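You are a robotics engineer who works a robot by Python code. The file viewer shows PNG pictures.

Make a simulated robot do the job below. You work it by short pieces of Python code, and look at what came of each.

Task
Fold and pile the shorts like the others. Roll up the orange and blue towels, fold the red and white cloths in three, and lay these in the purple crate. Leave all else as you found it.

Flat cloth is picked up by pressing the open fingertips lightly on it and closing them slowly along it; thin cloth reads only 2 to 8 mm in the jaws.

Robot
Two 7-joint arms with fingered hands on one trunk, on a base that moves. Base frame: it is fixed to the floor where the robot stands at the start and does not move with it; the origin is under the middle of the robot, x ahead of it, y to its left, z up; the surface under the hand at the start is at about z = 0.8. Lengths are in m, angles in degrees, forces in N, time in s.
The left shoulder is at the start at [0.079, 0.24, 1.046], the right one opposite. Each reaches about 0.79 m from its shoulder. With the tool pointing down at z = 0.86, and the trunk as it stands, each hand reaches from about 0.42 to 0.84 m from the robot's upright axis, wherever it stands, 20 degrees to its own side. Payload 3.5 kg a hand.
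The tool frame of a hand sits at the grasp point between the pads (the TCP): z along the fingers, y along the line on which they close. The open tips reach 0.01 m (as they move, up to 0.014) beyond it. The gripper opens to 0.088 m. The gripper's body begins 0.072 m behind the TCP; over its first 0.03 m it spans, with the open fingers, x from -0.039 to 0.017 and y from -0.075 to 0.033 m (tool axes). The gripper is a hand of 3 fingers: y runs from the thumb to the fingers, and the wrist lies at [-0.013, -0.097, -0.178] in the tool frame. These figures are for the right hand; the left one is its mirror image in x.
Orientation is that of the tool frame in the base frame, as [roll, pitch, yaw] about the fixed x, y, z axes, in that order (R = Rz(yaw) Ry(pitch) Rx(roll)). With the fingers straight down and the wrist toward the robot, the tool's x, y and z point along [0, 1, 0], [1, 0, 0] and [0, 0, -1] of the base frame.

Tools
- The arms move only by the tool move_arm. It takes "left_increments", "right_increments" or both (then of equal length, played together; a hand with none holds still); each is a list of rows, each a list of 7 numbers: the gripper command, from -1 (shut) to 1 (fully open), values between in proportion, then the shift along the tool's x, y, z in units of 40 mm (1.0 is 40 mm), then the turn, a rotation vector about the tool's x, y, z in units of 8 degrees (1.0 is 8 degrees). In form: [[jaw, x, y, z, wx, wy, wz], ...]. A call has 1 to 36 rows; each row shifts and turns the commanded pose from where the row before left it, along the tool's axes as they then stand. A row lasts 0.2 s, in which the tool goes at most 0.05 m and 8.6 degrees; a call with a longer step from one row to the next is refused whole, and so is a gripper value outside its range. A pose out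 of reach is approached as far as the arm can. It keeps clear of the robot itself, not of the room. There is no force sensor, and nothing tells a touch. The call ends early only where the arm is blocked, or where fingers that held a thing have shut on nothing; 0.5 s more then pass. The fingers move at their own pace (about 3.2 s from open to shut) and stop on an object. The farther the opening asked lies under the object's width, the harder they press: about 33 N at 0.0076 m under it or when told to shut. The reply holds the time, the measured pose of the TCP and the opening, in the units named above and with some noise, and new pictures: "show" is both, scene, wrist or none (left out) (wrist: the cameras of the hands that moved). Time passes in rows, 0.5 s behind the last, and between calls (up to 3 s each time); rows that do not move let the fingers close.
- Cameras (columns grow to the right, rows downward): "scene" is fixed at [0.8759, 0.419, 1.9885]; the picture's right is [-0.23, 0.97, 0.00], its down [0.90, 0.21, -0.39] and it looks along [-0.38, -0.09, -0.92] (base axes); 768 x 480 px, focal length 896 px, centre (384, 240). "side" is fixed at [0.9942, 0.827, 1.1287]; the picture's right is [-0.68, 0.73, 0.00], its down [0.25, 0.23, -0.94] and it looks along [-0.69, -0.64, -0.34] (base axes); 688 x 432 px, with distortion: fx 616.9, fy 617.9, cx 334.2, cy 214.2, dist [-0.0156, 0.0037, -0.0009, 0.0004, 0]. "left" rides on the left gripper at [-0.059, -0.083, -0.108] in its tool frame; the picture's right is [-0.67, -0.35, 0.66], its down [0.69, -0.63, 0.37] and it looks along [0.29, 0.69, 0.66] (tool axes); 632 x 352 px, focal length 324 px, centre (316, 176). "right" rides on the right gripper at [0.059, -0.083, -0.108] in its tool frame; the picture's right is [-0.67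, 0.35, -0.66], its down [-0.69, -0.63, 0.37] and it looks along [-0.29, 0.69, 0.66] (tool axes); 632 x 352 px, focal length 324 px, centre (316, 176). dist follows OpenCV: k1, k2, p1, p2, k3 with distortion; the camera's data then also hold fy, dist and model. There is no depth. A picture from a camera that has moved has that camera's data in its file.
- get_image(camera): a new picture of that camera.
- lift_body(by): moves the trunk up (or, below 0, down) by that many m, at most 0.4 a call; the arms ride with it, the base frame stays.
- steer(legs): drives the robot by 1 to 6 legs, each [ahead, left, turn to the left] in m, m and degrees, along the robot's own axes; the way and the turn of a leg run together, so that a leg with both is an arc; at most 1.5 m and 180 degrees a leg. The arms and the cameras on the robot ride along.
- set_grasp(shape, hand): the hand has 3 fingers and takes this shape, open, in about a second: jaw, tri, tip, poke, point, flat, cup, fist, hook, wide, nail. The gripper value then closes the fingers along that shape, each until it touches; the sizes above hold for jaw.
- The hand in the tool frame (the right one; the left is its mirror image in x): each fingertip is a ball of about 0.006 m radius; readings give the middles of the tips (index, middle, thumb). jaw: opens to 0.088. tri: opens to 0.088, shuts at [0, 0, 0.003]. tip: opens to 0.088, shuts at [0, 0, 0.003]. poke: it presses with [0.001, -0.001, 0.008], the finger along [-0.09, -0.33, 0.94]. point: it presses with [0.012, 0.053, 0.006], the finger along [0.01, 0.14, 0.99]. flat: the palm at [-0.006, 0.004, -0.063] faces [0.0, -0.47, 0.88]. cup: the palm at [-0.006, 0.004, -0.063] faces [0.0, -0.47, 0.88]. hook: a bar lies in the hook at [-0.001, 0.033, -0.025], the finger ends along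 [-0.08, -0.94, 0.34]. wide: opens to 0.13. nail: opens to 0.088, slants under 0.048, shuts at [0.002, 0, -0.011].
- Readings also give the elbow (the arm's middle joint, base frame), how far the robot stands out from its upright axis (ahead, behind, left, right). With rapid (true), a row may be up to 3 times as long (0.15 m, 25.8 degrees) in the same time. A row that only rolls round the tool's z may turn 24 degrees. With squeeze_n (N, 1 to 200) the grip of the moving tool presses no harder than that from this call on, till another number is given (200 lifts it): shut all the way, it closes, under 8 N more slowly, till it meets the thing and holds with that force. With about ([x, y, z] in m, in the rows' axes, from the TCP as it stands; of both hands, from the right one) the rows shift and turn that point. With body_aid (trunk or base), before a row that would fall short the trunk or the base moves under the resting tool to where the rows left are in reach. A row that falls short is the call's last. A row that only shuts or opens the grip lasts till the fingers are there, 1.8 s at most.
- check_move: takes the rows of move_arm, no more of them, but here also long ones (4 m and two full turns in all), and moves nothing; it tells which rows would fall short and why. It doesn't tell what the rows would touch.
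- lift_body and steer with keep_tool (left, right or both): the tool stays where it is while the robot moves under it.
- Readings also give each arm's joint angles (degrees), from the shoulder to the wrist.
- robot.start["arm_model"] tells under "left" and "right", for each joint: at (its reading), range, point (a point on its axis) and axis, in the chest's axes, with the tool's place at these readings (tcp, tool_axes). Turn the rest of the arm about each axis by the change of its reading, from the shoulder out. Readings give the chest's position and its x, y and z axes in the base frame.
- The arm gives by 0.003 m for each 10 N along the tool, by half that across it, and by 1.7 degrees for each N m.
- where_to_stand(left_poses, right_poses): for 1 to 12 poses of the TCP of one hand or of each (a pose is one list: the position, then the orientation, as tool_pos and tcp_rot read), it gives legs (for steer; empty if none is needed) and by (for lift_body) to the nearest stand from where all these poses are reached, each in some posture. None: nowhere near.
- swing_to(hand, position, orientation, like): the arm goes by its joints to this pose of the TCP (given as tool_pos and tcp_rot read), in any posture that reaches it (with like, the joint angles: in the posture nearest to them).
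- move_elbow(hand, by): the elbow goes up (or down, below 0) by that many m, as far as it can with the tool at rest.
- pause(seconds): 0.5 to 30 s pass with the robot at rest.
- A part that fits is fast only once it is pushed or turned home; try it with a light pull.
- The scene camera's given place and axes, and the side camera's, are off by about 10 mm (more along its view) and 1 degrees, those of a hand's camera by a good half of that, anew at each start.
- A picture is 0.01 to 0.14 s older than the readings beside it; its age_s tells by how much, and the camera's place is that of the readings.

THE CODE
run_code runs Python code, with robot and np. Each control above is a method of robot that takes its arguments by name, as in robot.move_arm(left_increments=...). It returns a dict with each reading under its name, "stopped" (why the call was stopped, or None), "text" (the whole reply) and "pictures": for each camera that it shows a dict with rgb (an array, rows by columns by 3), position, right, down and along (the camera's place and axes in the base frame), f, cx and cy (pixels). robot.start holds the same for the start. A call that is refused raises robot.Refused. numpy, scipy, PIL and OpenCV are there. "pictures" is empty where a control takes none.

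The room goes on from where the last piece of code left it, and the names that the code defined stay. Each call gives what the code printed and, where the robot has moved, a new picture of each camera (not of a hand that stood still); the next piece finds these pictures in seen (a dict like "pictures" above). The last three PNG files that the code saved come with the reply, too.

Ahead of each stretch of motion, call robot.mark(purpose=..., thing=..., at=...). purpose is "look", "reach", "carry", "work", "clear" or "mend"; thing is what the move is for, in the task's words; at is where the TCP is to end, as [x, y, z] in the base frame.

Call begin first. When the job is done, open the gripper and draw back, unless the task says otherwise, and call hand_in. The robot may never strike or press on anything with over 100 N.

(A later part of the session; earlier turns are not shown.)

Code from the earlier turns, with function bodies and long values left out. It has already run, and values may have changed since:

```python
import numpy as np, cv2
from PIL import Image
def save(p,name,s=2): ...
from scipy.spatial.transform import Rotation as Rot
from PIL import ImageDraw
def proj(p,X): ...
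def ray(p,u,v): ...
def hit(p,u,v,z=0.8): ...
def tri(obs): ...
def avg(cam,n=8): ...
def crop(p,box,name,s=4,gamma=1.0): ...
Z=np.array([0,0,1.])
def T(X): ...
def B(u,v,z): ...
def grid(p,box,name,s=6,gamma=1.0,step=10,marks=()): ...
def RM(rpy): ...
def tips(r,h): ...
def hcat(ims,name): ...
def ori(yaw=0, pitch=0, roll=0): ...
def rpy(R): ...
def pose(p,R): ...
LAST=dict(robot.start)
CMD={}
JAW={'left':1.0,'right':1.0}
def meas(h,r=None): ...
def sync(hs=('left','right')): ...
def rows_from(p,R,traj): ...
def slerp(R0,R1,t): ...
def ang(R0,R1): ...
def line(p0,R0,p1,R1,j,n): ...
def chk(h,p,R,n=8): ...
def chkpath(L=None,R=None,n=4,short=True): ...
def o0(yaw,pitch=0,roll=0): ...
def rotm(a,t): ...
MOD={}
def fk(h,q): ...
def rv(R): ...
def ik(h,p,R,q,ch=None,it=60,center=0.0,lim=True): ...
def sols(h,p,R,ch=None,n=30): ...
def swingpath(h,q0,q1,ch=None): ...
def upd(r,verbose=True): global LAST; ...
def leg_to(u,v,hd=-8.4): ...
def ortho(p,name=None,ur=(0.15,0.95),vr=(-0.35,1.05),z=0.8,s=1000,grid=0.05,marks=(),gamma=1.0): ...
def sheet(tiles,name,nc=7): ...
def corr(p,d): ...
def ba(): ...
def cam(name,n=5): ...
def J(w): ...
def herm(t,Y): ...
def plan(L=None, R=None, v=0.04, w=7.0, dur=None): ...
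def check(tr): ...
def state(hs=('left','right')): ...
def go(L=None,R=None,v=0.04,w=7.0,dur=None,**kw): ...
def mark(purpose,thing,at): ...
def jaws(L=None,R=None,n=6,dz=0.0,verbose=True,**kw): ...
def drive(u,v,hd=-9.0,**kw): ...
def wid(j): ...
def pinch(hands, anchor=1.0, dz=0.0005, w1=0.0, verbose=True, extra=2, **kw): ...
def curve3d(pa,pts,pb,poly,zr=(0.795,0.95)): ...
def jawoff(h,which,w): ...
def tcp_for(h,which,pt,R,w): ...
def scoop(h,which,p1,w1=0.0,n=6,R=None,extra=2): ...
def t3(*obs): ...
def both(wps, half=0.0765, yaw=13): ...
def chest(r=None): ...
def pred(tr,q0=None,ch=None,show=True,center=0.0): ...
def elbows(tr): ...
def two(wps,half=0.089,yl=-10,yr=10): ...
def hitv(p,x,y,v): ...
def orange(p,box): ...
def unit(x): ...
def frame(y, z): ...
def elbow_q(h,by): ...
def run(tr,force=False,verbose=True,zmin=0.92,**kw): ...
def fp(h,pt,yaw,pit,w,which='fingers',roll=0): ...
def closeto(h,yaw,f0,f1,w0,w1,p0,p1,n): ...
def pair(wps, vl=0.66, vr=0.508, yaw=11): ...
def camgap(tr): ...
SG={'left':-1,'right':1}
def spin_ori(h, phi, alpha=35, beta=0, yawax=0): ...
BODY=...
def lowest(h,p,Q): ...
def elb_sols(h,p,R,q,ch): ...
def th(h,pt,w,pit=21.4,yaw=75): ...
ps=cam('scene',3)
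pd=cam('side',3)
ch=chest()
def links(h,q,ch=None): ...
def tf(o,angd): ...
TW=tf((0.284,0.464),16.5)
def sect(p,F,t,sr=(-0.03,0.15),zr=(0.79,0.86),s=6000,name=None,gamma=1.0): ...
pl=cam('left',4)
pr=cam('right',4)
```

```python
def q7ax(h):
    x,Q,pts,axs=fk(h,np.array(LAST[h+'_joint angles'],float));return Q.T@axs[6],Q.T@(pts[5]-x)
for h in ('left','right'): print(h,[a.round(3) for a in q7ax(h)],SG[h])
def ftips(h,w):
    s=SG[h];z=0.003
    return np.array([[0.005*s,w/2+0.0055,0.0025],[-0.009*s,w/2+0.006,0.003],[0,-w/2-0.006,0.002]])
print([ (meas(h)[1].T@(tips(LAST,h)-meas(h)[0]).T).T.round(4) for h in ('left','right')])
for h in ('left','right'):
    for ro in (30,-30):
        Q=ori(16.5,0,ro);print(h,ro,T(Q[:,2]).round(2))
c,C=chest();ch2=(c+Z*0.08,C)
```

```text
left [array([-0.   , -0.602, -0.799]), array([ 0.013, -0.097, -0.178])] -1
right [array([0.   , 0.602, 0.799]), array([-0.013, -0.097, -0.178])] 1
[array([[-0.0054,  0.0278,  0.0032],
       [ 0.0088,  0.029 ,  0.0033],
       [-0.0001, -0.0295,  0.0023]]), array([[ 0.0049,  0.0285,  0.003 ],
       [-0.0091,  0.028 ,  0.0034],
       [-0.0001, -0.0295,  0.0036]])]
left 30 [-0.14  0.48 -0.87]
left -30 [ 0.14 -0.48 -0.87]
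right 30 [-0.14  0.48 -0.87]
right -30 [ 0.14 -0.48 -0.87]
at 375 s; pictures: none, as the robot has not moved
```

```python
def by_tip(h,i,pt,Q,w): return T(B(*pt)-Q@ftips(h,w)[i])
w0=0.059
QP={'left':ori(11.5,0,-30),'right':ori(16.5,0,30)}
PP={'left':by_tip('left',1,TW(0.092,0.244,0.8132),QP['left'],w0),'right':by_tip('right',1,TW(0.099,0.006,0.8132),QP['right'],w0)}
QS={}
for h in PP:
    print(h,PP[h],[T(B(*PP[h])+QP[h]@t).round(4).tolist() for t in ftips(h,w0)])
    q,e,el,m=ik(h,B(*PP[h]),QP[h],[61,84,-45,130,-100,38,-131],ch2,it=200);print(q.round(),e,T(el),m)
    S=elb_sols(h,B(*PP[h]),QP[h],q,ch2);S.sort(key=lambda s:s[0][2])
    for el,qq in S[::4]:print('   ',el.round(2),qq.round().astype(int).tolist())
```

```text
left [0.2694 0.7108 0.8203] [[0.3048, 0.7123, 0.8206], [0.3029, 0.724, 0.8132], [0.2348, 0.7027, 0.8186]]
[  51.   75.  -52.  140. -164.   71.  -90.] 0.06081858168874184 [0.0555 1.0567 1.0067] 0.0
    [0.06 1.06 1.  ] [50, 75, -52, 139, -176, 71, -90]
right [0.3414 0.4938 0.8203] [[0.3734, 0.5091, 0.8206], [0.3772, 0.4978, 0.8132], [0.3071, 0.4847, 0.8186]]
[  70.   61.  -62.  113. -139.   49. -124.] 5.593602008091686e-06 [0.1383 0.1209 0.9996] 25.34962460509425
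    [0.07 0.22 0.83] [43, 27, -16, 112, -163, 92, -172]
    [0.09 0.19 0.86] [46, 35, -23, 112, -156, 82, -161]
    [0.1  0.16 0.89] [50, 44, -32, 112, -149, 73, -151]
    [0.11 0.14 0.93] [56, 51, -42, 112, -144, 64, -141]
    [0.13 0.12 0.97] [64, 57, -53, 113, -140, 55, -131]
    [0.14 0.12 1.01] [73, 61, -65, 113, -138, 47, -122]
    [0.15 0.12 1.04] [82, 64, -77, 113, -138, 39, -111]
    [0.16 0.13 1.08] [91, 65, -89, 113, -141, 33, -101]
    [0.17 0.14 1.1 ] [100, 64, -100, 113, -145, 27, -89]
    [0.18 0.15 1.13] [107, 63, -109, 113, -152, 23, -75]
    [0.18 0.17 1.15] [113, 61, -117, 113, -162, 20, -61]
at 375 s; pictures: none, as the robot has not moved
```

```python
def chest_at(u,v,hd,dz=0.0):
    c,C=chest();x,y,h0=LAST['robot x, y, heading'];Rz=Rot.from_rotvec(Z*np.radians(hd-h0)).as_matrix()
    return B(u,v,0)+Rz@(c-np.array([x,y,0]))+Z*dz,Rz@C
for name,chx in (('here+0.08',ch2),('here+0.04',(c+Z*0.04,C)),('square',chest_at(-0.165,0.463,8.0,0.06))):
  for ro in (35,45):
    for h,yw,s_,t_ in (('left',11.5,0.092,0.244),('right',16.5,0.099,0.006)):
        Q=ori(yw,0,SG[h]*ro);P=by_tip(h,1,TW(s_,t_,0.8132),Q,w0)
        q,e,el,m=ik(h,B(*P),Q,[61,70,-55,125,-130,45,-125],chx,it=200,lim=False)
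        S=elb_sols(h,B(*P),Q,q,chx);S.sort(key=lambda s:s[0][2])
        print(name,ro,h,[(round(el[2],2),qq.round().astype(int).tolist()) for el,qq in S[len(S)//3::max(1,len(S)//4)]])
```

```text
here+0.08 35 left [(np.float64(0.99), [42, 74, -45, 139, -175, 64, -89])]
here+0.08 35 right [(np.float64(0.92), [53, 50, -38, 111, -139, 61, -144]), (np.float64(1.02), [75, 64, -69, 112, -133, 37, -118]), (np.float64(1.1), [98, 65, -100, 112, -144, 21, -85])]
here+0.08 45 left [(np.float64(0.97), [30, 72, -36, 136, -174, 49, -84])]
here+0.08 45 right [(np.float64(0.89), [46, 46, -31, 108, -128, 56, -151]), (np.float64(1.0), [68, 64, -64, 109, -117, 27, -126]), (np.float64(1.08), [91, 67, -95, 109, -133, 9, -90])]
here+0.04 35 left [(np.float64(0.98), [47, 79, -43, 142, -168, 67, -88])]
here+0.04 35 right [(np.float64(0.92), [60, 56, -41, 114, -135, 61, -138]), (np.float64(1.03), [86, 68, -77, 115, -128, 35, -112]), (np.float64(1.11), [112, 67, -110, 115, -142, 17, -77])]
here+0.04 45 left [(np.float64(0.96), [34, 78, -34, 141, -168, 52, -82])]
here+0.04 45 right [(np.float64(0.88), [51, 51, -31, 111, -127, 58, -146]), (np.float64(1.0), [76, 68, -69, 112, -114, 27, -122]), (np.float64(1.08), [102, 70, -102, 112, -131, 8, -84])]
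square 35 left [(np.float64(0.91), [38, 59, -28, 131, -153, 67, -127]), (np.float64(0.98), [51, 72, -46, 132, -152, 53, -107]), (np.float64(1.03), [69, 78, -68, 132, -157, 44, -90])]
square 35 right [(np.float64(0.91), [42, 61, -33, 132, -159, 68, -117]), (np.float64(0.97), [52, 69, -46, 132, -159, 60, -103]), (np.float64(1.01), [64, 75, -61, 133, -161, 53, -90])]
square 45 left [(np.float64(0.85), [27, 47, -14, 128, -145, 66, -141]), (np.float64(0.94), [38, 67, -33, 129, -143, 45, -115]), (np.float64(1.01), [56, 78, -58, 130, -152, 32, -89])]
square 45 right [(np.float64(0.84), [28, 46, -16, 129, -153, 68, -134]), (np.float64(0.91), [36, 62, -30, 130, -152, 53, -112]), (np.float64(0.98), [49, 73, -48, 130, -157, 42, -91])]
at 375 s; pictures: none, as the robot has not moved
```

```python
def scan(chx,ro=40,show=False):
    out=[]
    for h,yw,s_,t_ in (('left',11.5,0.092,0.244),('right',16.5,0.099,0.006)):
        Q=ori(yw,0,SG[h]*ro);P=by_tip(h,1,TW(s_,t_,0.8132),Q,w0)
        q,e,el,m=ik(h,B(*P),Q,[61,70,-55,125,-130,45,-125],chx,it=200,lim=False)
        S=elb_sols(h,B(*P),Q,q,chx);b=min(S,key=lambda s:abs(s[0][2]-0.98)) if S else None
        out.append(None if b is None else (b[0].round(2).tolist(),b[1].round().astype(int).tolist()))
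    return out
for a in ((-0.29,0.558,-8.5,0.04),(-0.29,0.50,-8.5,0.04),(-0.29,0.50,0,0.04),(-0.24,0.44,8,0.04),(-0.27,0.43,8,0.04),(-0.27,0.43,8,0.0),(-0.29,0.558,-8.5,0.0)):
    print(a,scan(chest_at(*a)))
```

```text
(-0.29, 0.558, -8.5, 0.04) [([-0.01, 1.05, 0.98], [57, 75, -49, 124, -156, 51, -90]), ([0.08, 0.15, 0.98], [80, 57, -64, 91, -101, 38, -148])]
(-0.29, 0.5, -8.5, 0.04) [([-0.06, 1.01, 0.98], [43, 79, -33, 121, -143, 45, -103]), ([0.1, 0.13, 0.98], [84, 50, -67, 89, -111, 38, -136])]
(-0.29, 0.5, 0, 0.04) [([-0.06, 1.01, 0.98], [65, 70, -54, 115, -143, 44, -103]), ([0.12, 0.12, 0.98], [75, 63, -61, 99, -116, 38, -130])]
(-0.24, 0.44, 8, 0.04) [([-0.08, 0.98, 0.98], [63, 70, -52, 115, -132, 41, -115]), ([0.19, 0.08, 0.98], [65, 69, -54, 116, -142, 44, -104])]
(-0.27, 0.43, 8, 0.04) [([-0.09, 0.96, 0.98], [67, 67, -54, 108, -125, 40, -122]), ([0.17, 0.08, 0.98], [69, 66, -56, 109, -136, 43, -110])]
(-0.27, 0.43, 8, 0.0) [([-0.09, 0.97, 0.98], [76, 72, -60, 110, -120, 40, -119]), ([0.18, 0.08, 0.98], [78, 71, -62, 111, -131, 42, -107])]
(-0.29, 0.558, -8.5, 0.0) [([-0.01, 1.05, 0.98], [67, 80, -55, 127, -150, 51, -86]), ([0.08, 0.14, 0.98], [87, 61, -69, 93, -96, 37, -145])]
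at 375 s; pictures: none, as the robot has not moved
```

```python
BS=(-0.26,0.44,8.0)
chx=chest_at(*BS,0.04)
QP={'left':ori(11.5,0,-40),'right':ori(16.5,0,40)}
PP={'left':by_tip('left',1,TW(0.092,0.244,0.8132),QP['left'],w0),'right':by_tip('right',1,TW(0.099,0.006,0.8132),QP['right'],w0)}
def jpath(h,q0,q1,chx,n=13,show=True):
    c,C=chx;o=[]
    for t in np.linspace(0,1,n):
        x,Q,pts,axs=fk(h,q0+(q1-q0)*t);p=c+C@x;o.append(np.r_[T(p),lowest(h,p,C@Q)[0],T(c+C@pts[3])[2]])
    if show:print(np.array(o).round(2))
    return np.array(o)
PRE={};QPRE={}
for h in PP:
    PRE[h]=PP[h]+np.array([0.0,-SG[h]*0.04,0.085])
    q,e,el,m=ik(h,B(*PRE[h]),QP[h],[66,68,-54,112,-125,38,-120],chx,it=200)
    S=elb_sols(h,B(*PRE[h]),QP[h],q,chx);b=min(S,key=lambda s:abs(s[0][2]-1.0));QPRE[h]=b[1];print(h,PRE[h],b[0],b[1].round())
    jpath(h,np.array(LAST[h+'_joint angles'],float),b[1],chx)
```

```text
left [0.2691 0.7521 0.9063] [-0.1041  0.985   0.9988] [  66.   72.  -39.  110. -115.   53. -134.]
[[0.13 0.76 0.91 0.9  1.05]
 [0.18 0.8  0.91 0.9  1.05]
 [0.23 0.83 0.93 0.91 1.04]
 [0.26 0.85 0.97 0.93 1.03]
 [0.28 0.85 1.02 0.96 1.03]
 [0.29 0.84 1.06 0.98 1.02]
 [0.28 0.81 1.08 0.98 1.02]
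 [0.27 0.77 1.09 0.98 1.01]
 [0.25 0.73 1.07 0.98 1.01]
 [0.24 0.71 1.04 0.98 1.01]
 [0.24 0.7  0.99 0.96 1.  ]
 [0.25 0.72 0.94 0.92 1.  ]
 [0.27 0.75 0.91 0.89 1.  ]]
right [0.3418 0.4525 0.9063] [0.1561 0.0514 0.9969] [  62.   75.  -36.  116. -123.   55. -124.]
[[0.27 0.45 0.91 0.9  0.98]
 [0.34 0.45 0.91 0.9  0.98]
 [0.4  0.44 0.93 0.91 0.98]
 [0.44 0.44 0.97 0.94 0.98]
 [0.45 0.44 1.02 0.97 0.98]
 [0.44 0.44 1.07 0.99 0.99]
 [0.41 0.46 1.1  0.98 0.99]
 [0.37 0.48 1.11 0.98 0.99]
 [0.33 0.5  1.09 0.98 0.99]
 [0.3  0.51 1.05 0.98 0.99]
 [0.29 0.5  1.   0.97 0.99]
 [0.31 0.49 0.94 0.93 1.  ]
 [0.34 0.45 0.91 0.89 1.  ]]
at 375 s; pictures: none, as the robot has not moved
```

```python
mark('reach','orange towel',PP['right'])
r=robot.lift_body(by=0.04);upd(r,False);sync()
drive(*BS)
for h in ('right','left'):
    mark('reach','orange towel',PP[h])
    try:
        r=robot.swing_to(hand=h,position=[float(x) for x in B(*PRE[h])],orientation=[float(x) for x in rpy(QP[h])],like=[float(x) for x in QPRE[h]])
        upd(r,False);sync();print(r['stopped'])
    except robot.Refused as e: print('refused',e)
state()
```

```text
t 378.1 base [-0.2576  0.4399] 8.1 chest [-0.2096  0.4556  1.0554]
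  left [0.1288 0.7672 0.9098] err mm [0. 0. 0.] 0.0 deg w 0.0438 tipz [0.9016 0.91   0.8982] q [36, 73, -10, 118, 140, -76, -69] el [-0.21  0.99  0.97]
  right [0.2735 0.4506 0.9097] err mm [0. 0. 0.] 0.0 deg w 0.0442 tipz [0.902  0.9098 0.8972] q [55, 60, -23, 105, 140, -87, -68] el [0.15 0.09 0.95]
None
None
t 386.8 base [-0.2576  0.4399] 8.1 chest [-0.2095  0.4552  1.0562]
  left [0.2691 0.7519 0.9069] err mm [0. 0. 0.] 0.0 deg w 0.0442 tipz [0.9019 0.8927 0.8992] q [65, 69, -43, 105, -114, 52, -137] el [-0.11  0.98  1.01]
  right [0.3421 0.4523 0.907 ] err mm [0. 0. 0.] 0.0 deg w 0.0442 tipz [0.9017 0.8933 0.8983] q [61, 72, -40, 112, -122, 53, -126] el [0.14 0.05 1.01]
at 387 s; pictures: scene, right, left, side
```

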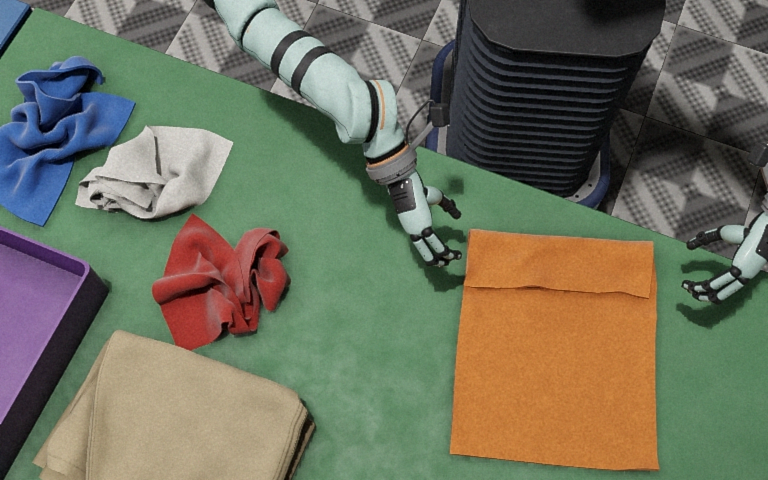

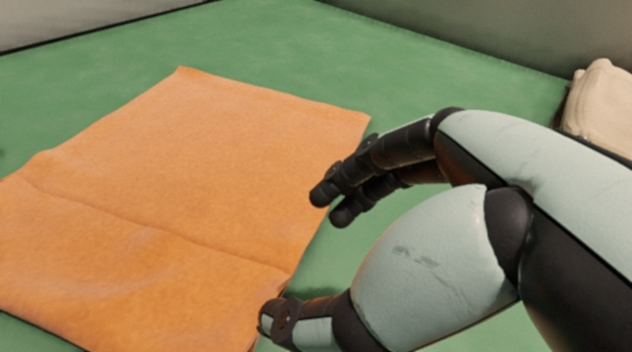

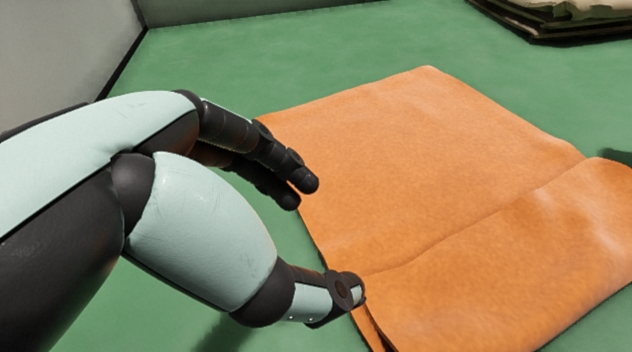

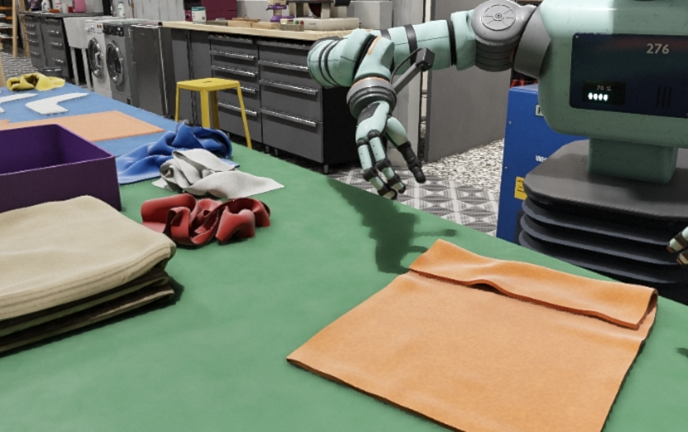

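```python
QP={'left':ori(11.5,2.0,-40),'right':ori(16.5,2.0,40)}
PP={'left':by_tip('left',1,TW(0.093,0.243,0.8130),QP['left'],w0),'right':by_tip('right',1,TW(0.100,0.007,0.8130),QP['right'],w0)}
for h in PP: print(h,PP[h],lowest(h,B(*PP[h]),QP[h]),[T(B(*PP[h])+QP[h]@t).round(4).tolist() for t in ftips(h,w0)])
up=np.array([0,0,0.03])
tr=plan(L=[(PP['left']+up,QP['left'],J(w0)),(PP['left'],None,None)],R=[(PP['right']+up,QP['right'],J(w0)),(PP['right'],None,None)],v=[0.025,0.012])
pred(tr);print(camgap(tr).min())
mark('reach','orange towel',PP['right'])
r=run(tr)
def wr(n=3,name='w.png'):
    global pl,pr
    pl=cam('left',n);pr=cam('right',n);save(np.concatenate([pl['rgb'],pr['rgb']],0),name)
```

```text
left [0.2701 0.7114 0.8198] (np.float64(0.8059310992440085), 1) [[0.3054, 0.713, 0.8223], [0.3042, 0.7234, 0.813], [0.2356, 0.7031, 0.817]]
right [0.3422 0.4937 0.8198] (np.float64(0.8059310992440085), 1) [[0.3742, 0.5088, 0.8223], [0.3779, 0.4991, 0.813], [0.3079, 0.4849, 0.817]]
 pred left q [58, 60, -48, 105, -130, 44, -127] el end [-0.1   0.95  0.95] min z 0.95 v 0.95..0.97 err 0.0021
 pred right q [56, 60, -46, 106, -138, 46, -119] el end [0.15 0.09 0.95] min z 0.95 v 0.06..0.09 err 0.0021
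0.28988100463605887
t 388.8 base [-0.2576  0.4399] 8.1 chest [-0.2095  0.4552  1.0562]
  left [0.2701 0.7109 0.8193] err mm [ 0.  -0.5 -0.5] 0.3 deg w 0.0563 tipz [0.8148 0.8065 0.8105] q [58, 60, -48, 106, -132, 44, -125] el [-0.1   0.96  0.95]
  right [0.3427 0.4941 0.8195] err mm [ 0.5  0.4 -0.3] 0.1 deg w 0.0595 tipz [0.8155 0.8058 0.8098] q [56, 60, -46, 107, -138, 46, -119] el [0.15 0.09 0.95]
at 389 s; pictures: scene, right, left, side
```

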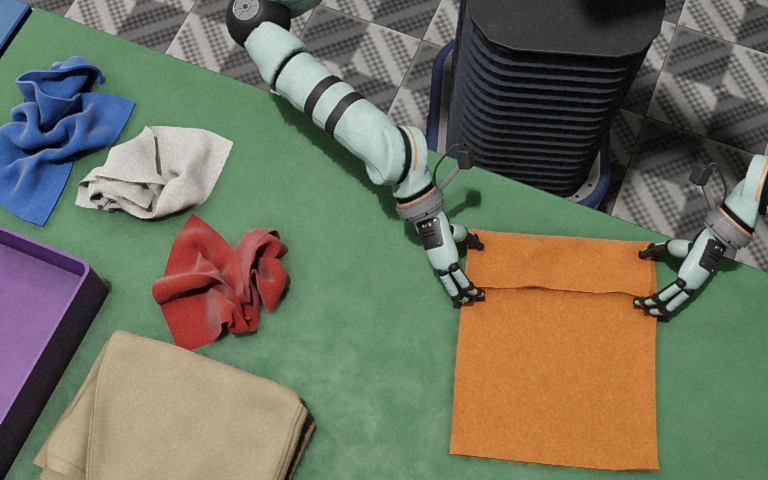

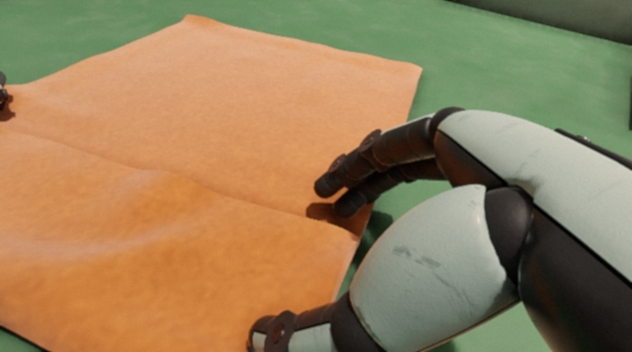

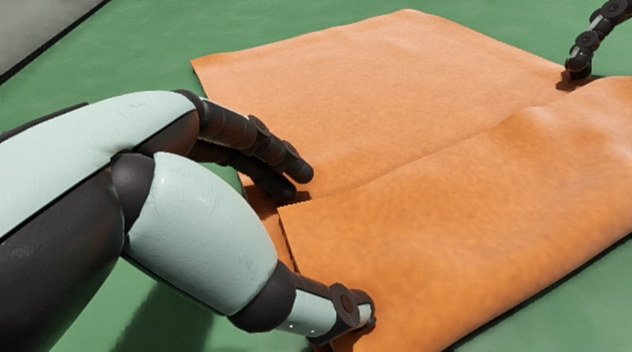

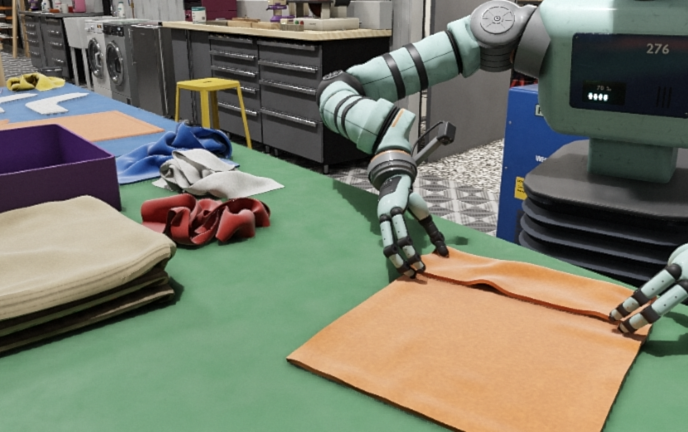

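```python
def rake(dz0,w1=0.0,anchor=1.0,dz1=0.0,extra=2,step=0.005,**kw):
    n=int(np.ceil(max(wid(JAW[h])-w1 for h in dz0)/step));tr={}
    for h in dz0:
        p,Q=CMD[h];w0=wid(JAW[h]);y=Q[:,1].copy();y[2]=0;x=[]
        for k in range(1,n+1):
            w=w0+(w1-w0)*k/n;x.append((p-anchor*y*(w0-w)/2*0.95+Z*(dz0[h]+dz1*k/n),Q,J(w)))
        tr[h]=x+[x[-1]]*extra
    return run(tr,force=True,**kw)
mark('work','orange towel',PP['right'])
r=rake({'left':0.0010,'right':0.0017},dz1=0.001,squeeze_n=25)
wr()
```

```text
t 392.1 base [-0.2576  0.4399] 8.1 chest [-0.2097  0.4551  1.0562]
  left [0.243  0.7055 0.821 ] err mm [ 0.3 -0.4 -0.8] 0.3 deg w 0.007 tipz [0.8196 0.8076 0.8163] q [55, 63, -46, 113, -136, 45, -120] el [-0.12  0.96  0.95]
  right [0.3161 0.4863 0.8222] err mm [ 0.7  0.5 -0.3] 0.2 deg w 0.0 tipz [0.8169 0.8069 0.8124] q [53, 63, -44, 114, -143, 48, -114] el [0.14 0.07 0.95]
at 392 s; pictures: scene, right, left, side, w.png
```

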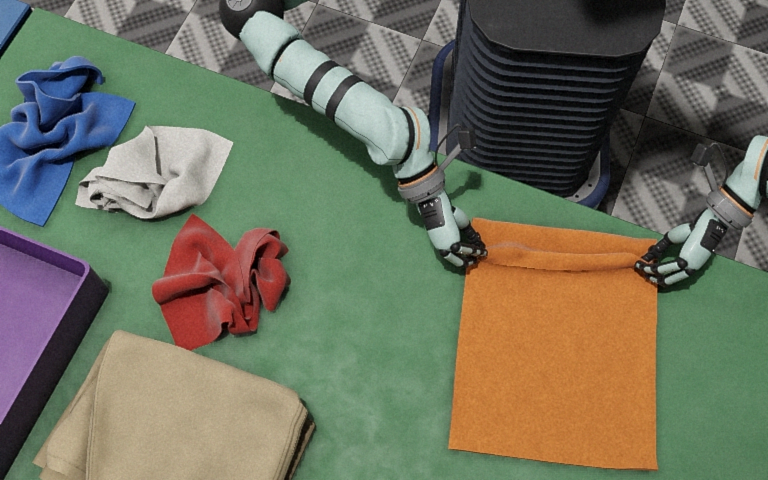

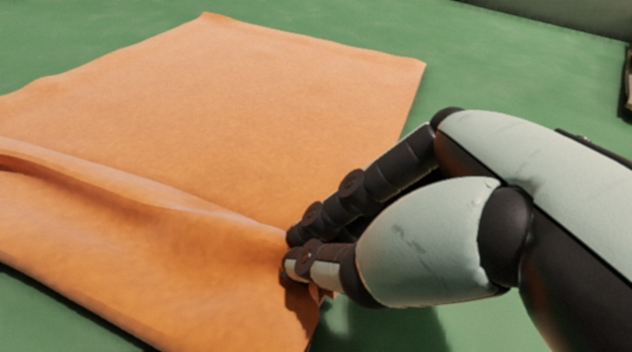

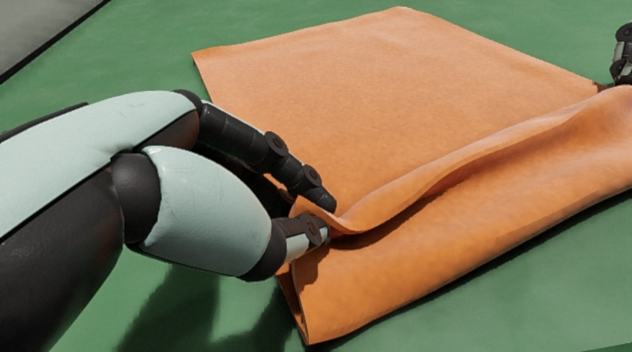

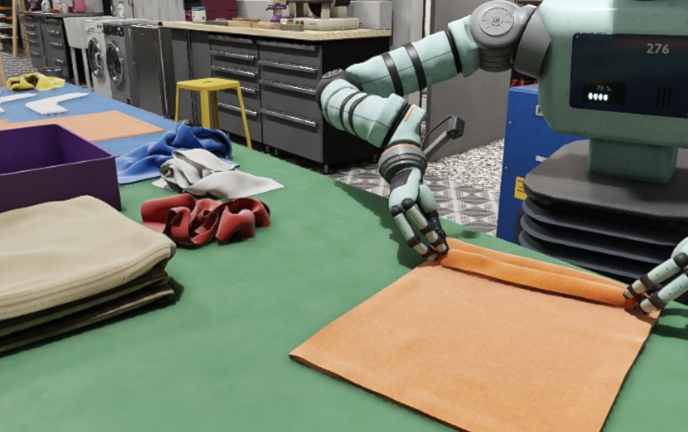

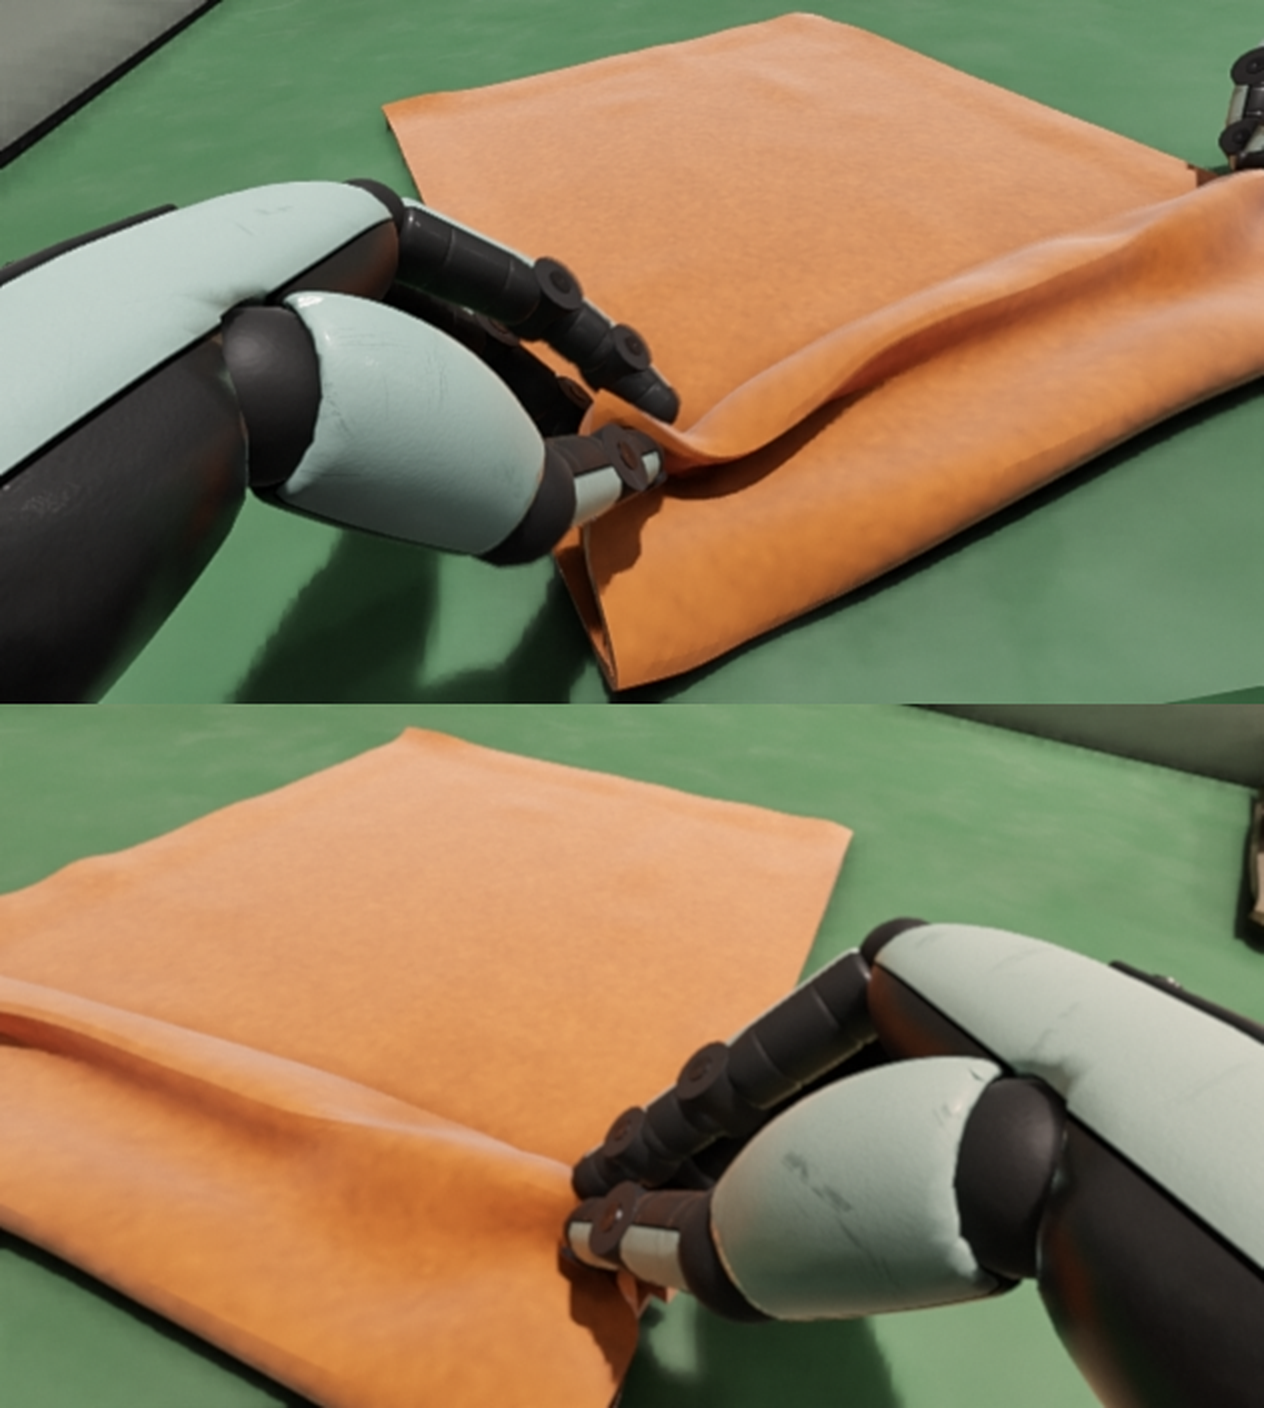

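```python
ps=cam('scene',4);pd=cam('side',4)
ortho(ps,'a.png',(0.17,0.42),(0.42,0.80),0.815,3000,grid=0.02)
grid(pd,(400,210,520,300),'b.png',s=9,gamma=0.8)
grid(pr,(200,200,400,352),'c.png',s=6,gamma=0.7,step=20)
```

```text
at 392 s; pictures: a.png, b.png, c.png
```

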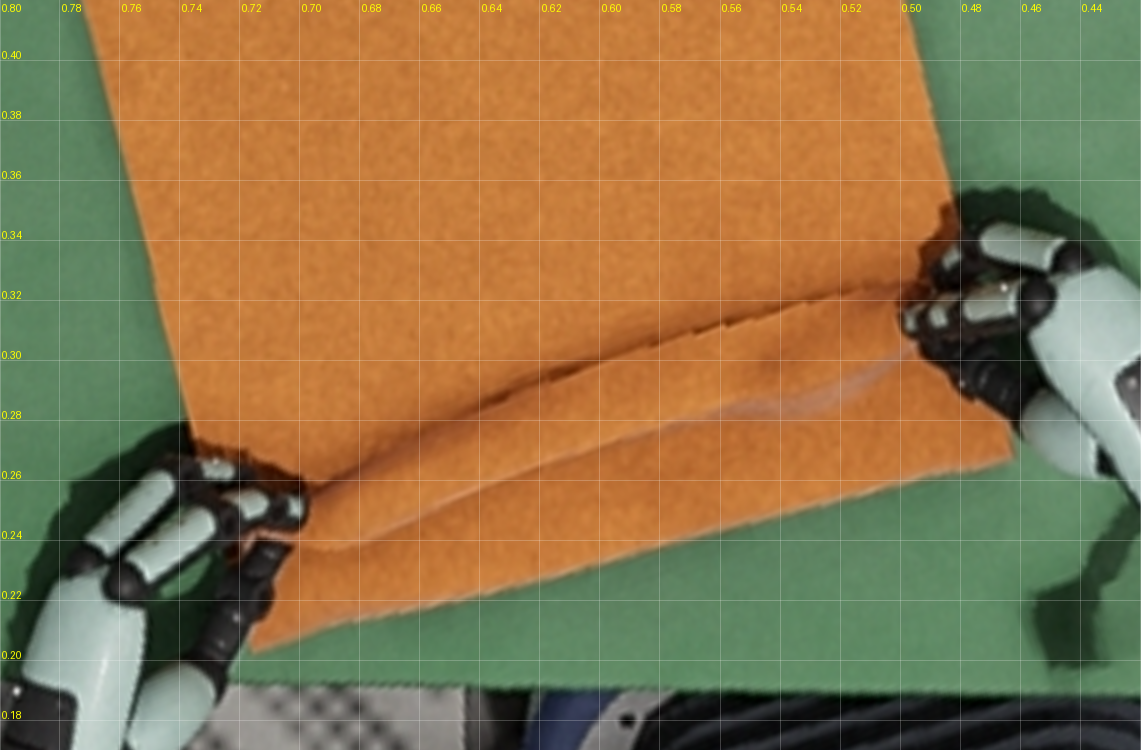

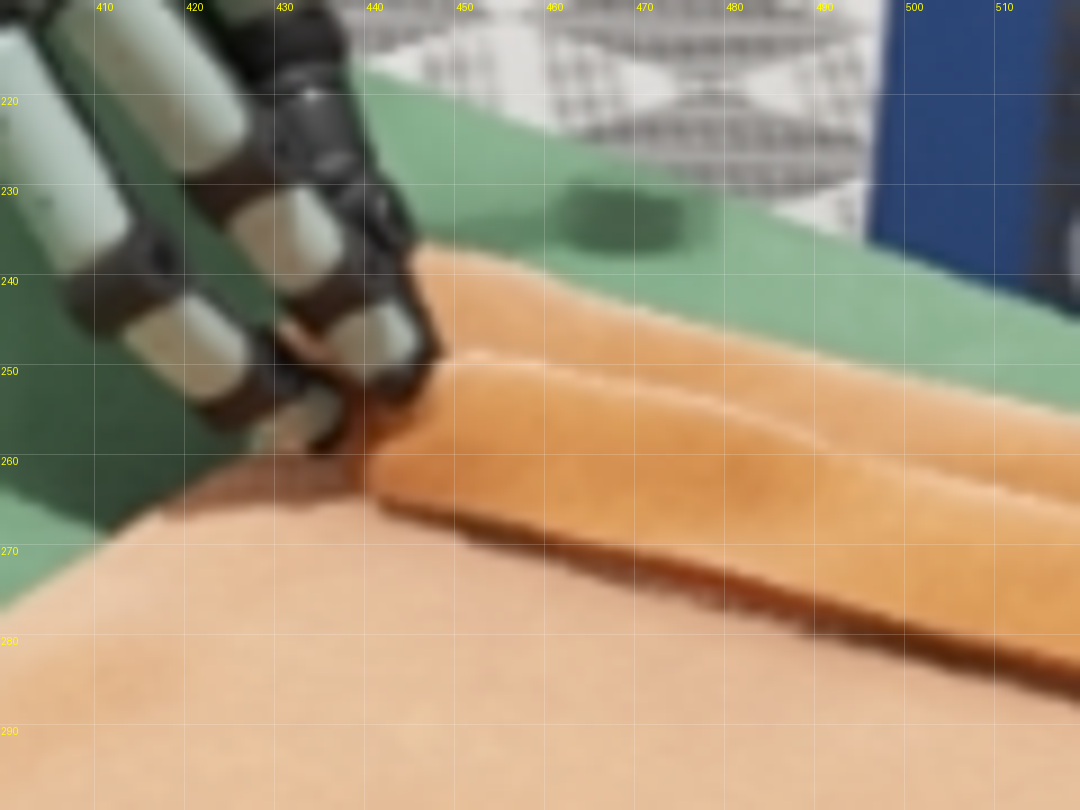

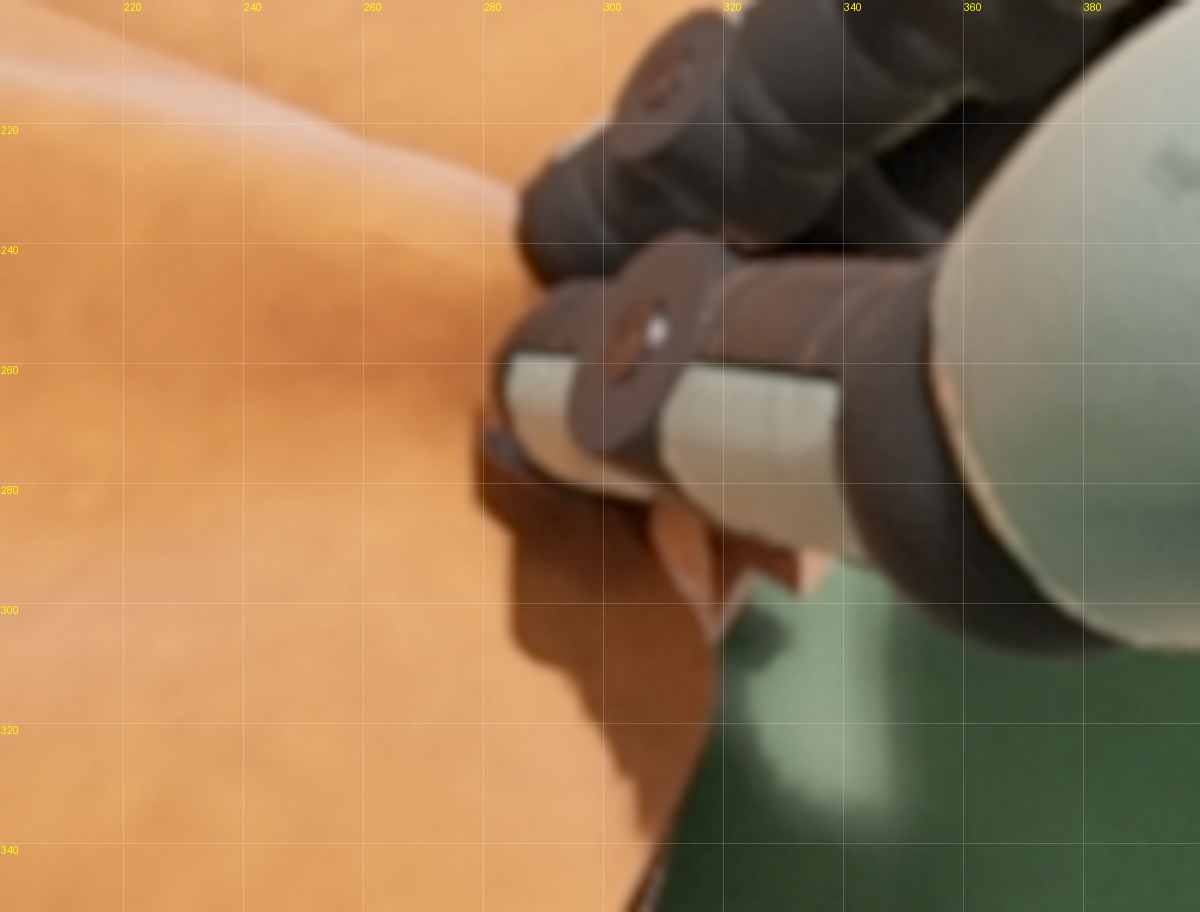

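```python
print([ (meas(h)[1].T@(tips(LAST,h)-meas(h)[0]).T).T.round(4).tolist() for h in ('left','right')])
p=T(CMD['right'][0])
Qr=ori(16.5,1.0,27)
mark('mend','orange towel',p+np.array([0,0,0.03]))
tr=plan(R=[(p+np.array([0.004,0.001,0.006]),None,J(0.015)),(p+np.array([0.0,-0.004,0.032]),Qr,J(0.055))],v=0.012,dur=[3,6])
pred(tr)
r=run(tr)
ps=cam('scene',3);pd=cam('side',3);pr=cam('right',3)
ortho(ps,'a.png',(0.17,0.42),(0.42,0.80),0.812,3000,grid=0.02)
grid(pd,(400,210,520,300),'b.png',s=9,gamma=0.8)
```

```text
[[[-0.0094, 0.0099, 0.0023], [0.0092, 0.0091, 0.0023], [-0.0004, 0.0004, -0.0013]], [[0.0047, 0.0016, 0.0031], [-0.0103, 0.004, 0.0037], [-0.0001, -0.0085, 0.0044]]]
 pred right q [66, 65, -51, 117, -146, 66, -118] el end [0.17 0.09 0.99] min z 0.95 v 0.07..0.09 err 0.0003
t 394.6 base [-0.2576  0.4399] 8.1 chest [-0.2097  0.4553  1.0562]
  right [0.3155 0.4823 0.8543] err mm [ 0.2  0.6 -0.2] 0.5 deg w 0.0531 tipz [0.8481 0.8426 0.8457] q [66, 66, -50, 117, -146, 65, -118] el [0.16 0.09 0.99]
at 395 s; pictures: scene, right, side, a.png, b.png
```

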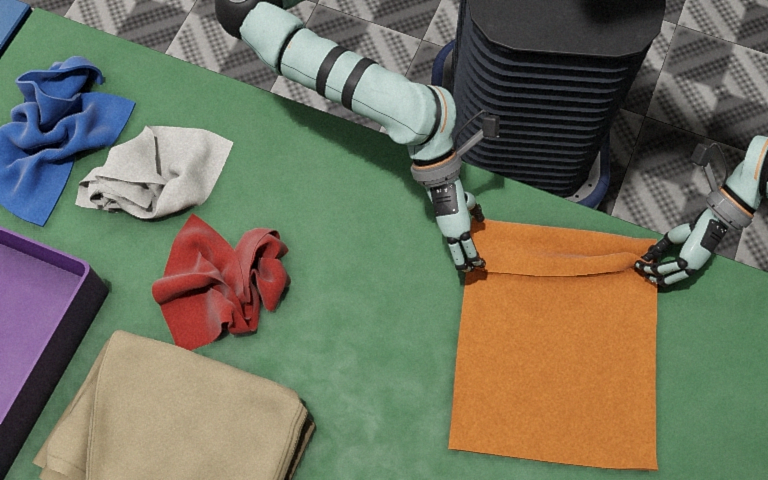

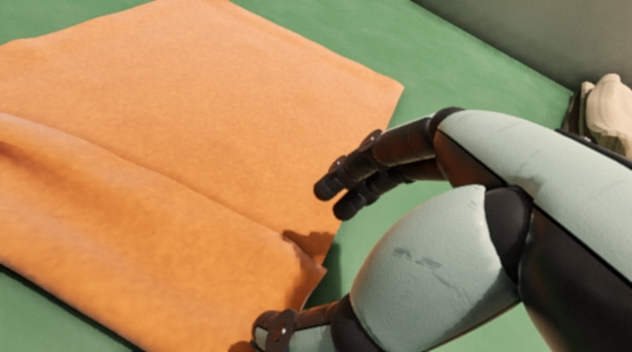

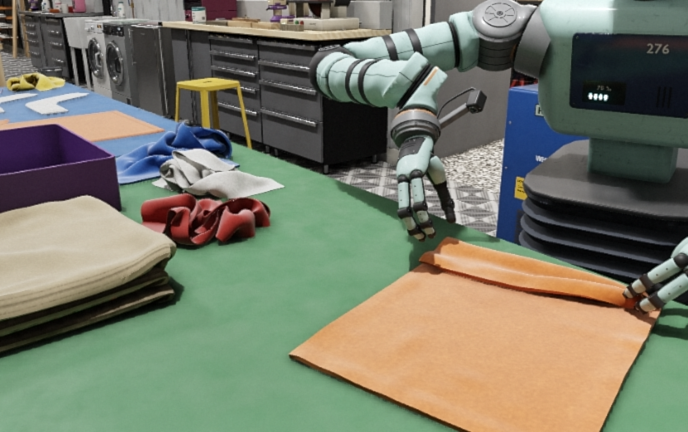

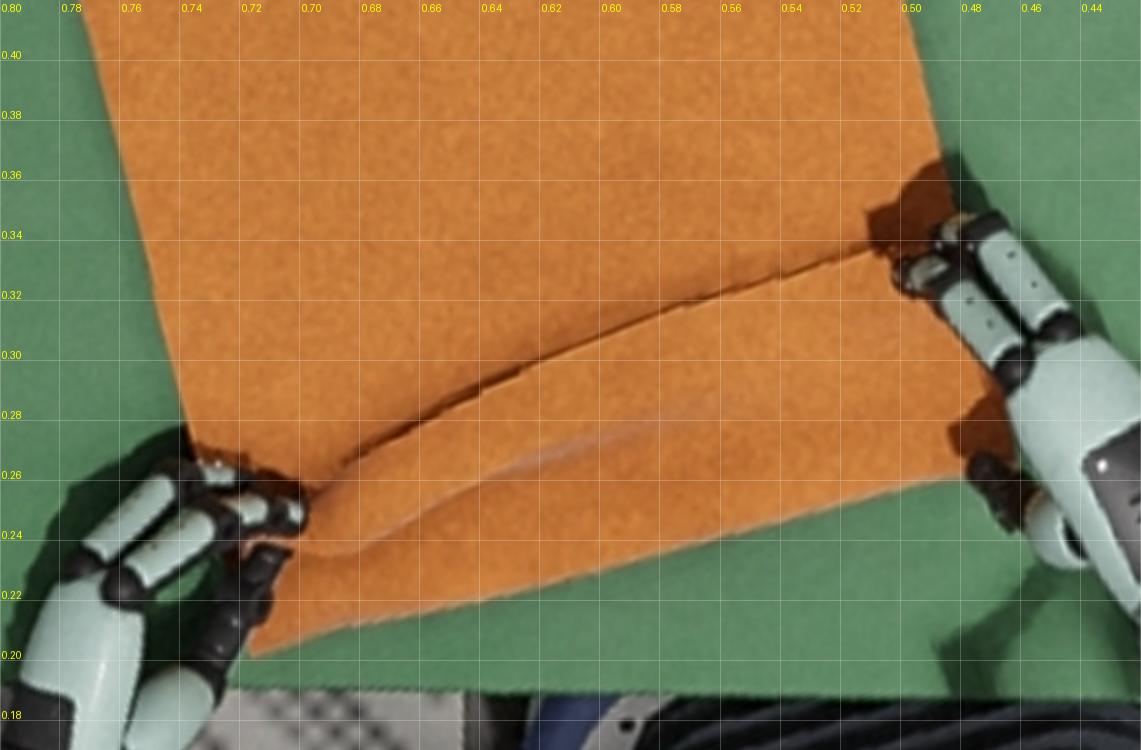

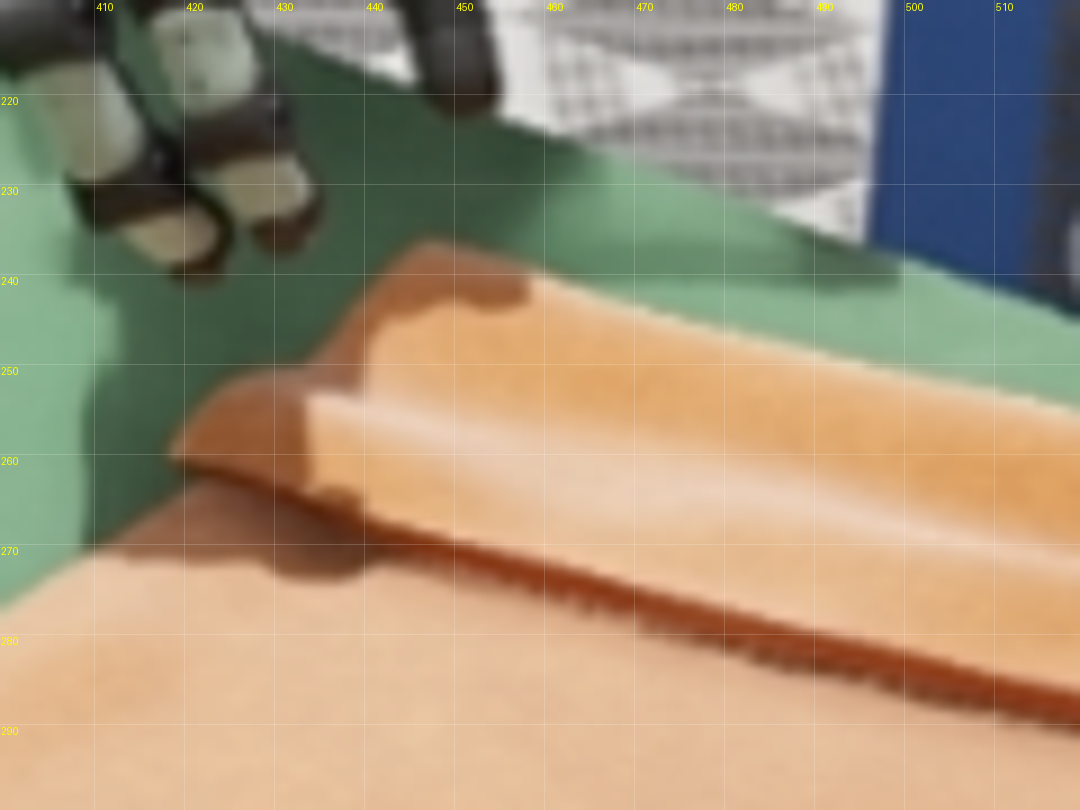

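```python
grid(pr,(240,200,380,352),'c.png',s=6,gamma=0.7,step=10)
def toTW(P,o=(0.284,0.464),angd=16.5):
    a=np.radians(angd);d=np.array(P[:2])-o;return np.array([d@[np.cos(a),np.sin(a)],d@[-np.sin(a),np.cos(a)],P[2]]).round(4)
X=t3((pd,418.3,260),(pr,326,270));print(toTW(X))
for z in (0.808,0.812,0.816):print(toTW(T(hit(pr,326,270,z))),toTW(T(hit(pd,418.3,260,z))))
print(toTW([0.339,0.51,0.812]),toTW([0.262,0.48,0.812]),toTW(T(CMD['left'][0])))
```

```text
[0.3408 0.4747 0.8094] [[-0.2, -0.1], [-0.4, -0.0]]
[ 0.0575 -0.0059  0.8094]
[ 0.0585 -0.0063  0.808 ] [ 0.0548 -0.007   0.808 ]
[ 0.0561 -0.0058  0.812 ] [ 0.0628 -0.003   0.812 ]
[ 0.0537 -0.0054  0.816 ] [0.0708 0.001  0.816 ]
[0.0658 0.0285 0.812 ] [-0.0165  0.0216  0.812 ] [0.0291 0.2436 0.8218]
at 395 s; pictures: c.png
```

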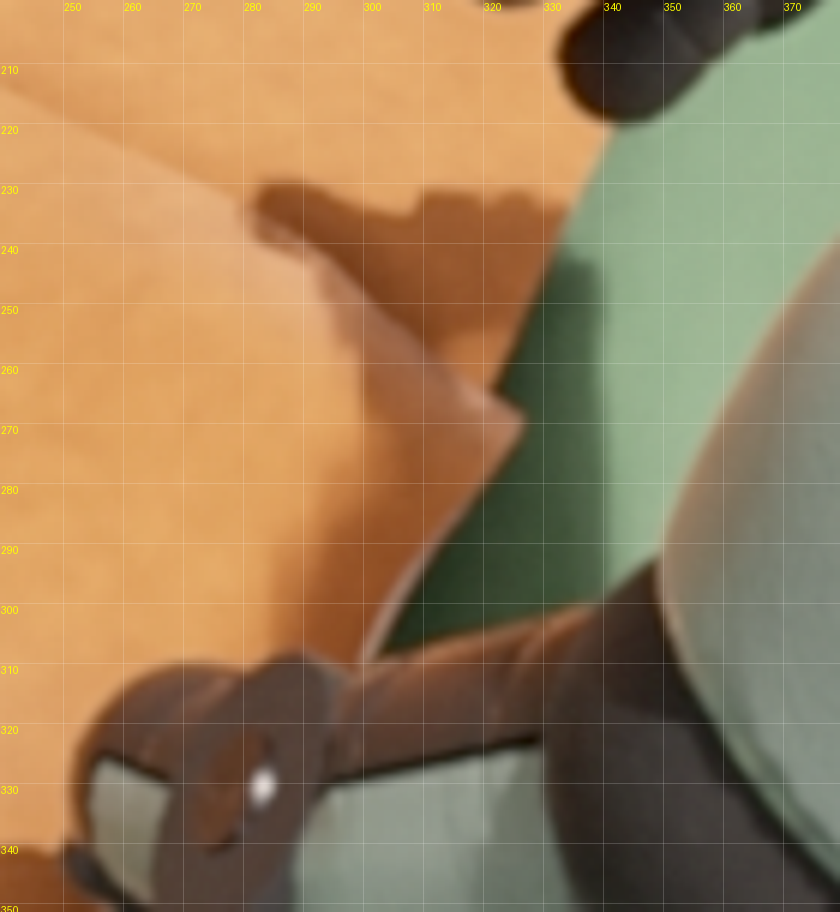

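```python
def pose_tm(h,thumb,zmid,yaw,roll,w):
    # thumb centre given; pitch chosen so that the middle fingertip's centre is at height zmid
    best=None
    for pit in np.arange(-10,25,0.1):
        Q=ori(yaw,pit,roll);f=ftips(h,w);p=B(*thumb)-Q@f[2];e=abs((p+Q@f[1])[2]-zmid)
        if best is None or e<best[0]:best=(e,p,Q,pit)
    return best[1],best[2]
h='right';w1=0.058
thb=TW(0.003,0.014,0.8148)
p,Q=pose_tm(h,thb,0.8133,16.5,27,w1);print([toTW(T(p+Q@t)) for t in ftips(h,w1)])
tr=plan(R=[(T(p)+np.array([0,0,0.015]),Q,J(w1)),(T(p),Q,None)],v=0.01)
x=list(tr[h])+[tr[h][-1]]
for k,w in enumerate(np.linspace(w1,0.0,13)[1:]):
    lift=np.clip((0.022-w)/0.022,0,1)*0.0025
    p,Q=pose_tm(h,thb+np.array([0,0,lift]),0.8135+lift*0.4,16.5,27,max(w,0.006));x.append((p,Q,J(w)))
x+=[x[-1]]*2
tr={h:x};pred(tr);print(check(tr)[:200])
mark('mend','orange towel',T(p))
r=run(tr,force=True,squeeze_n=25)
wr()
```

```text
[array([0.0723, 0.0187, 0.82  ]), array([0.0731, 0.0064, 0.8132]), array([0.003 , 0.014 , 0.8148])]
 pred right q [58, 64, -52, 123, -163, 64, -110] el end [0.15 0.08 0.96] min z 0.96 v 0.08..0.09 err 0.0025
every row is in reach
t 399.8 base [-0.2576  0.4399] 8.1 chest [-0.2099  0.4552  1.0562]
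  right [0.2918 0.4806 0.8197] err mm [ 0.3  0.7 -0.4] 0.7 deg w 0.007 tipz [0.8145 0.8096 0.8116] q [57, 65, -51, 123, -163, 63, -110] el [0.15 0.08 0.96]
at 400 s; pictures: scene, right, side, w.png
```

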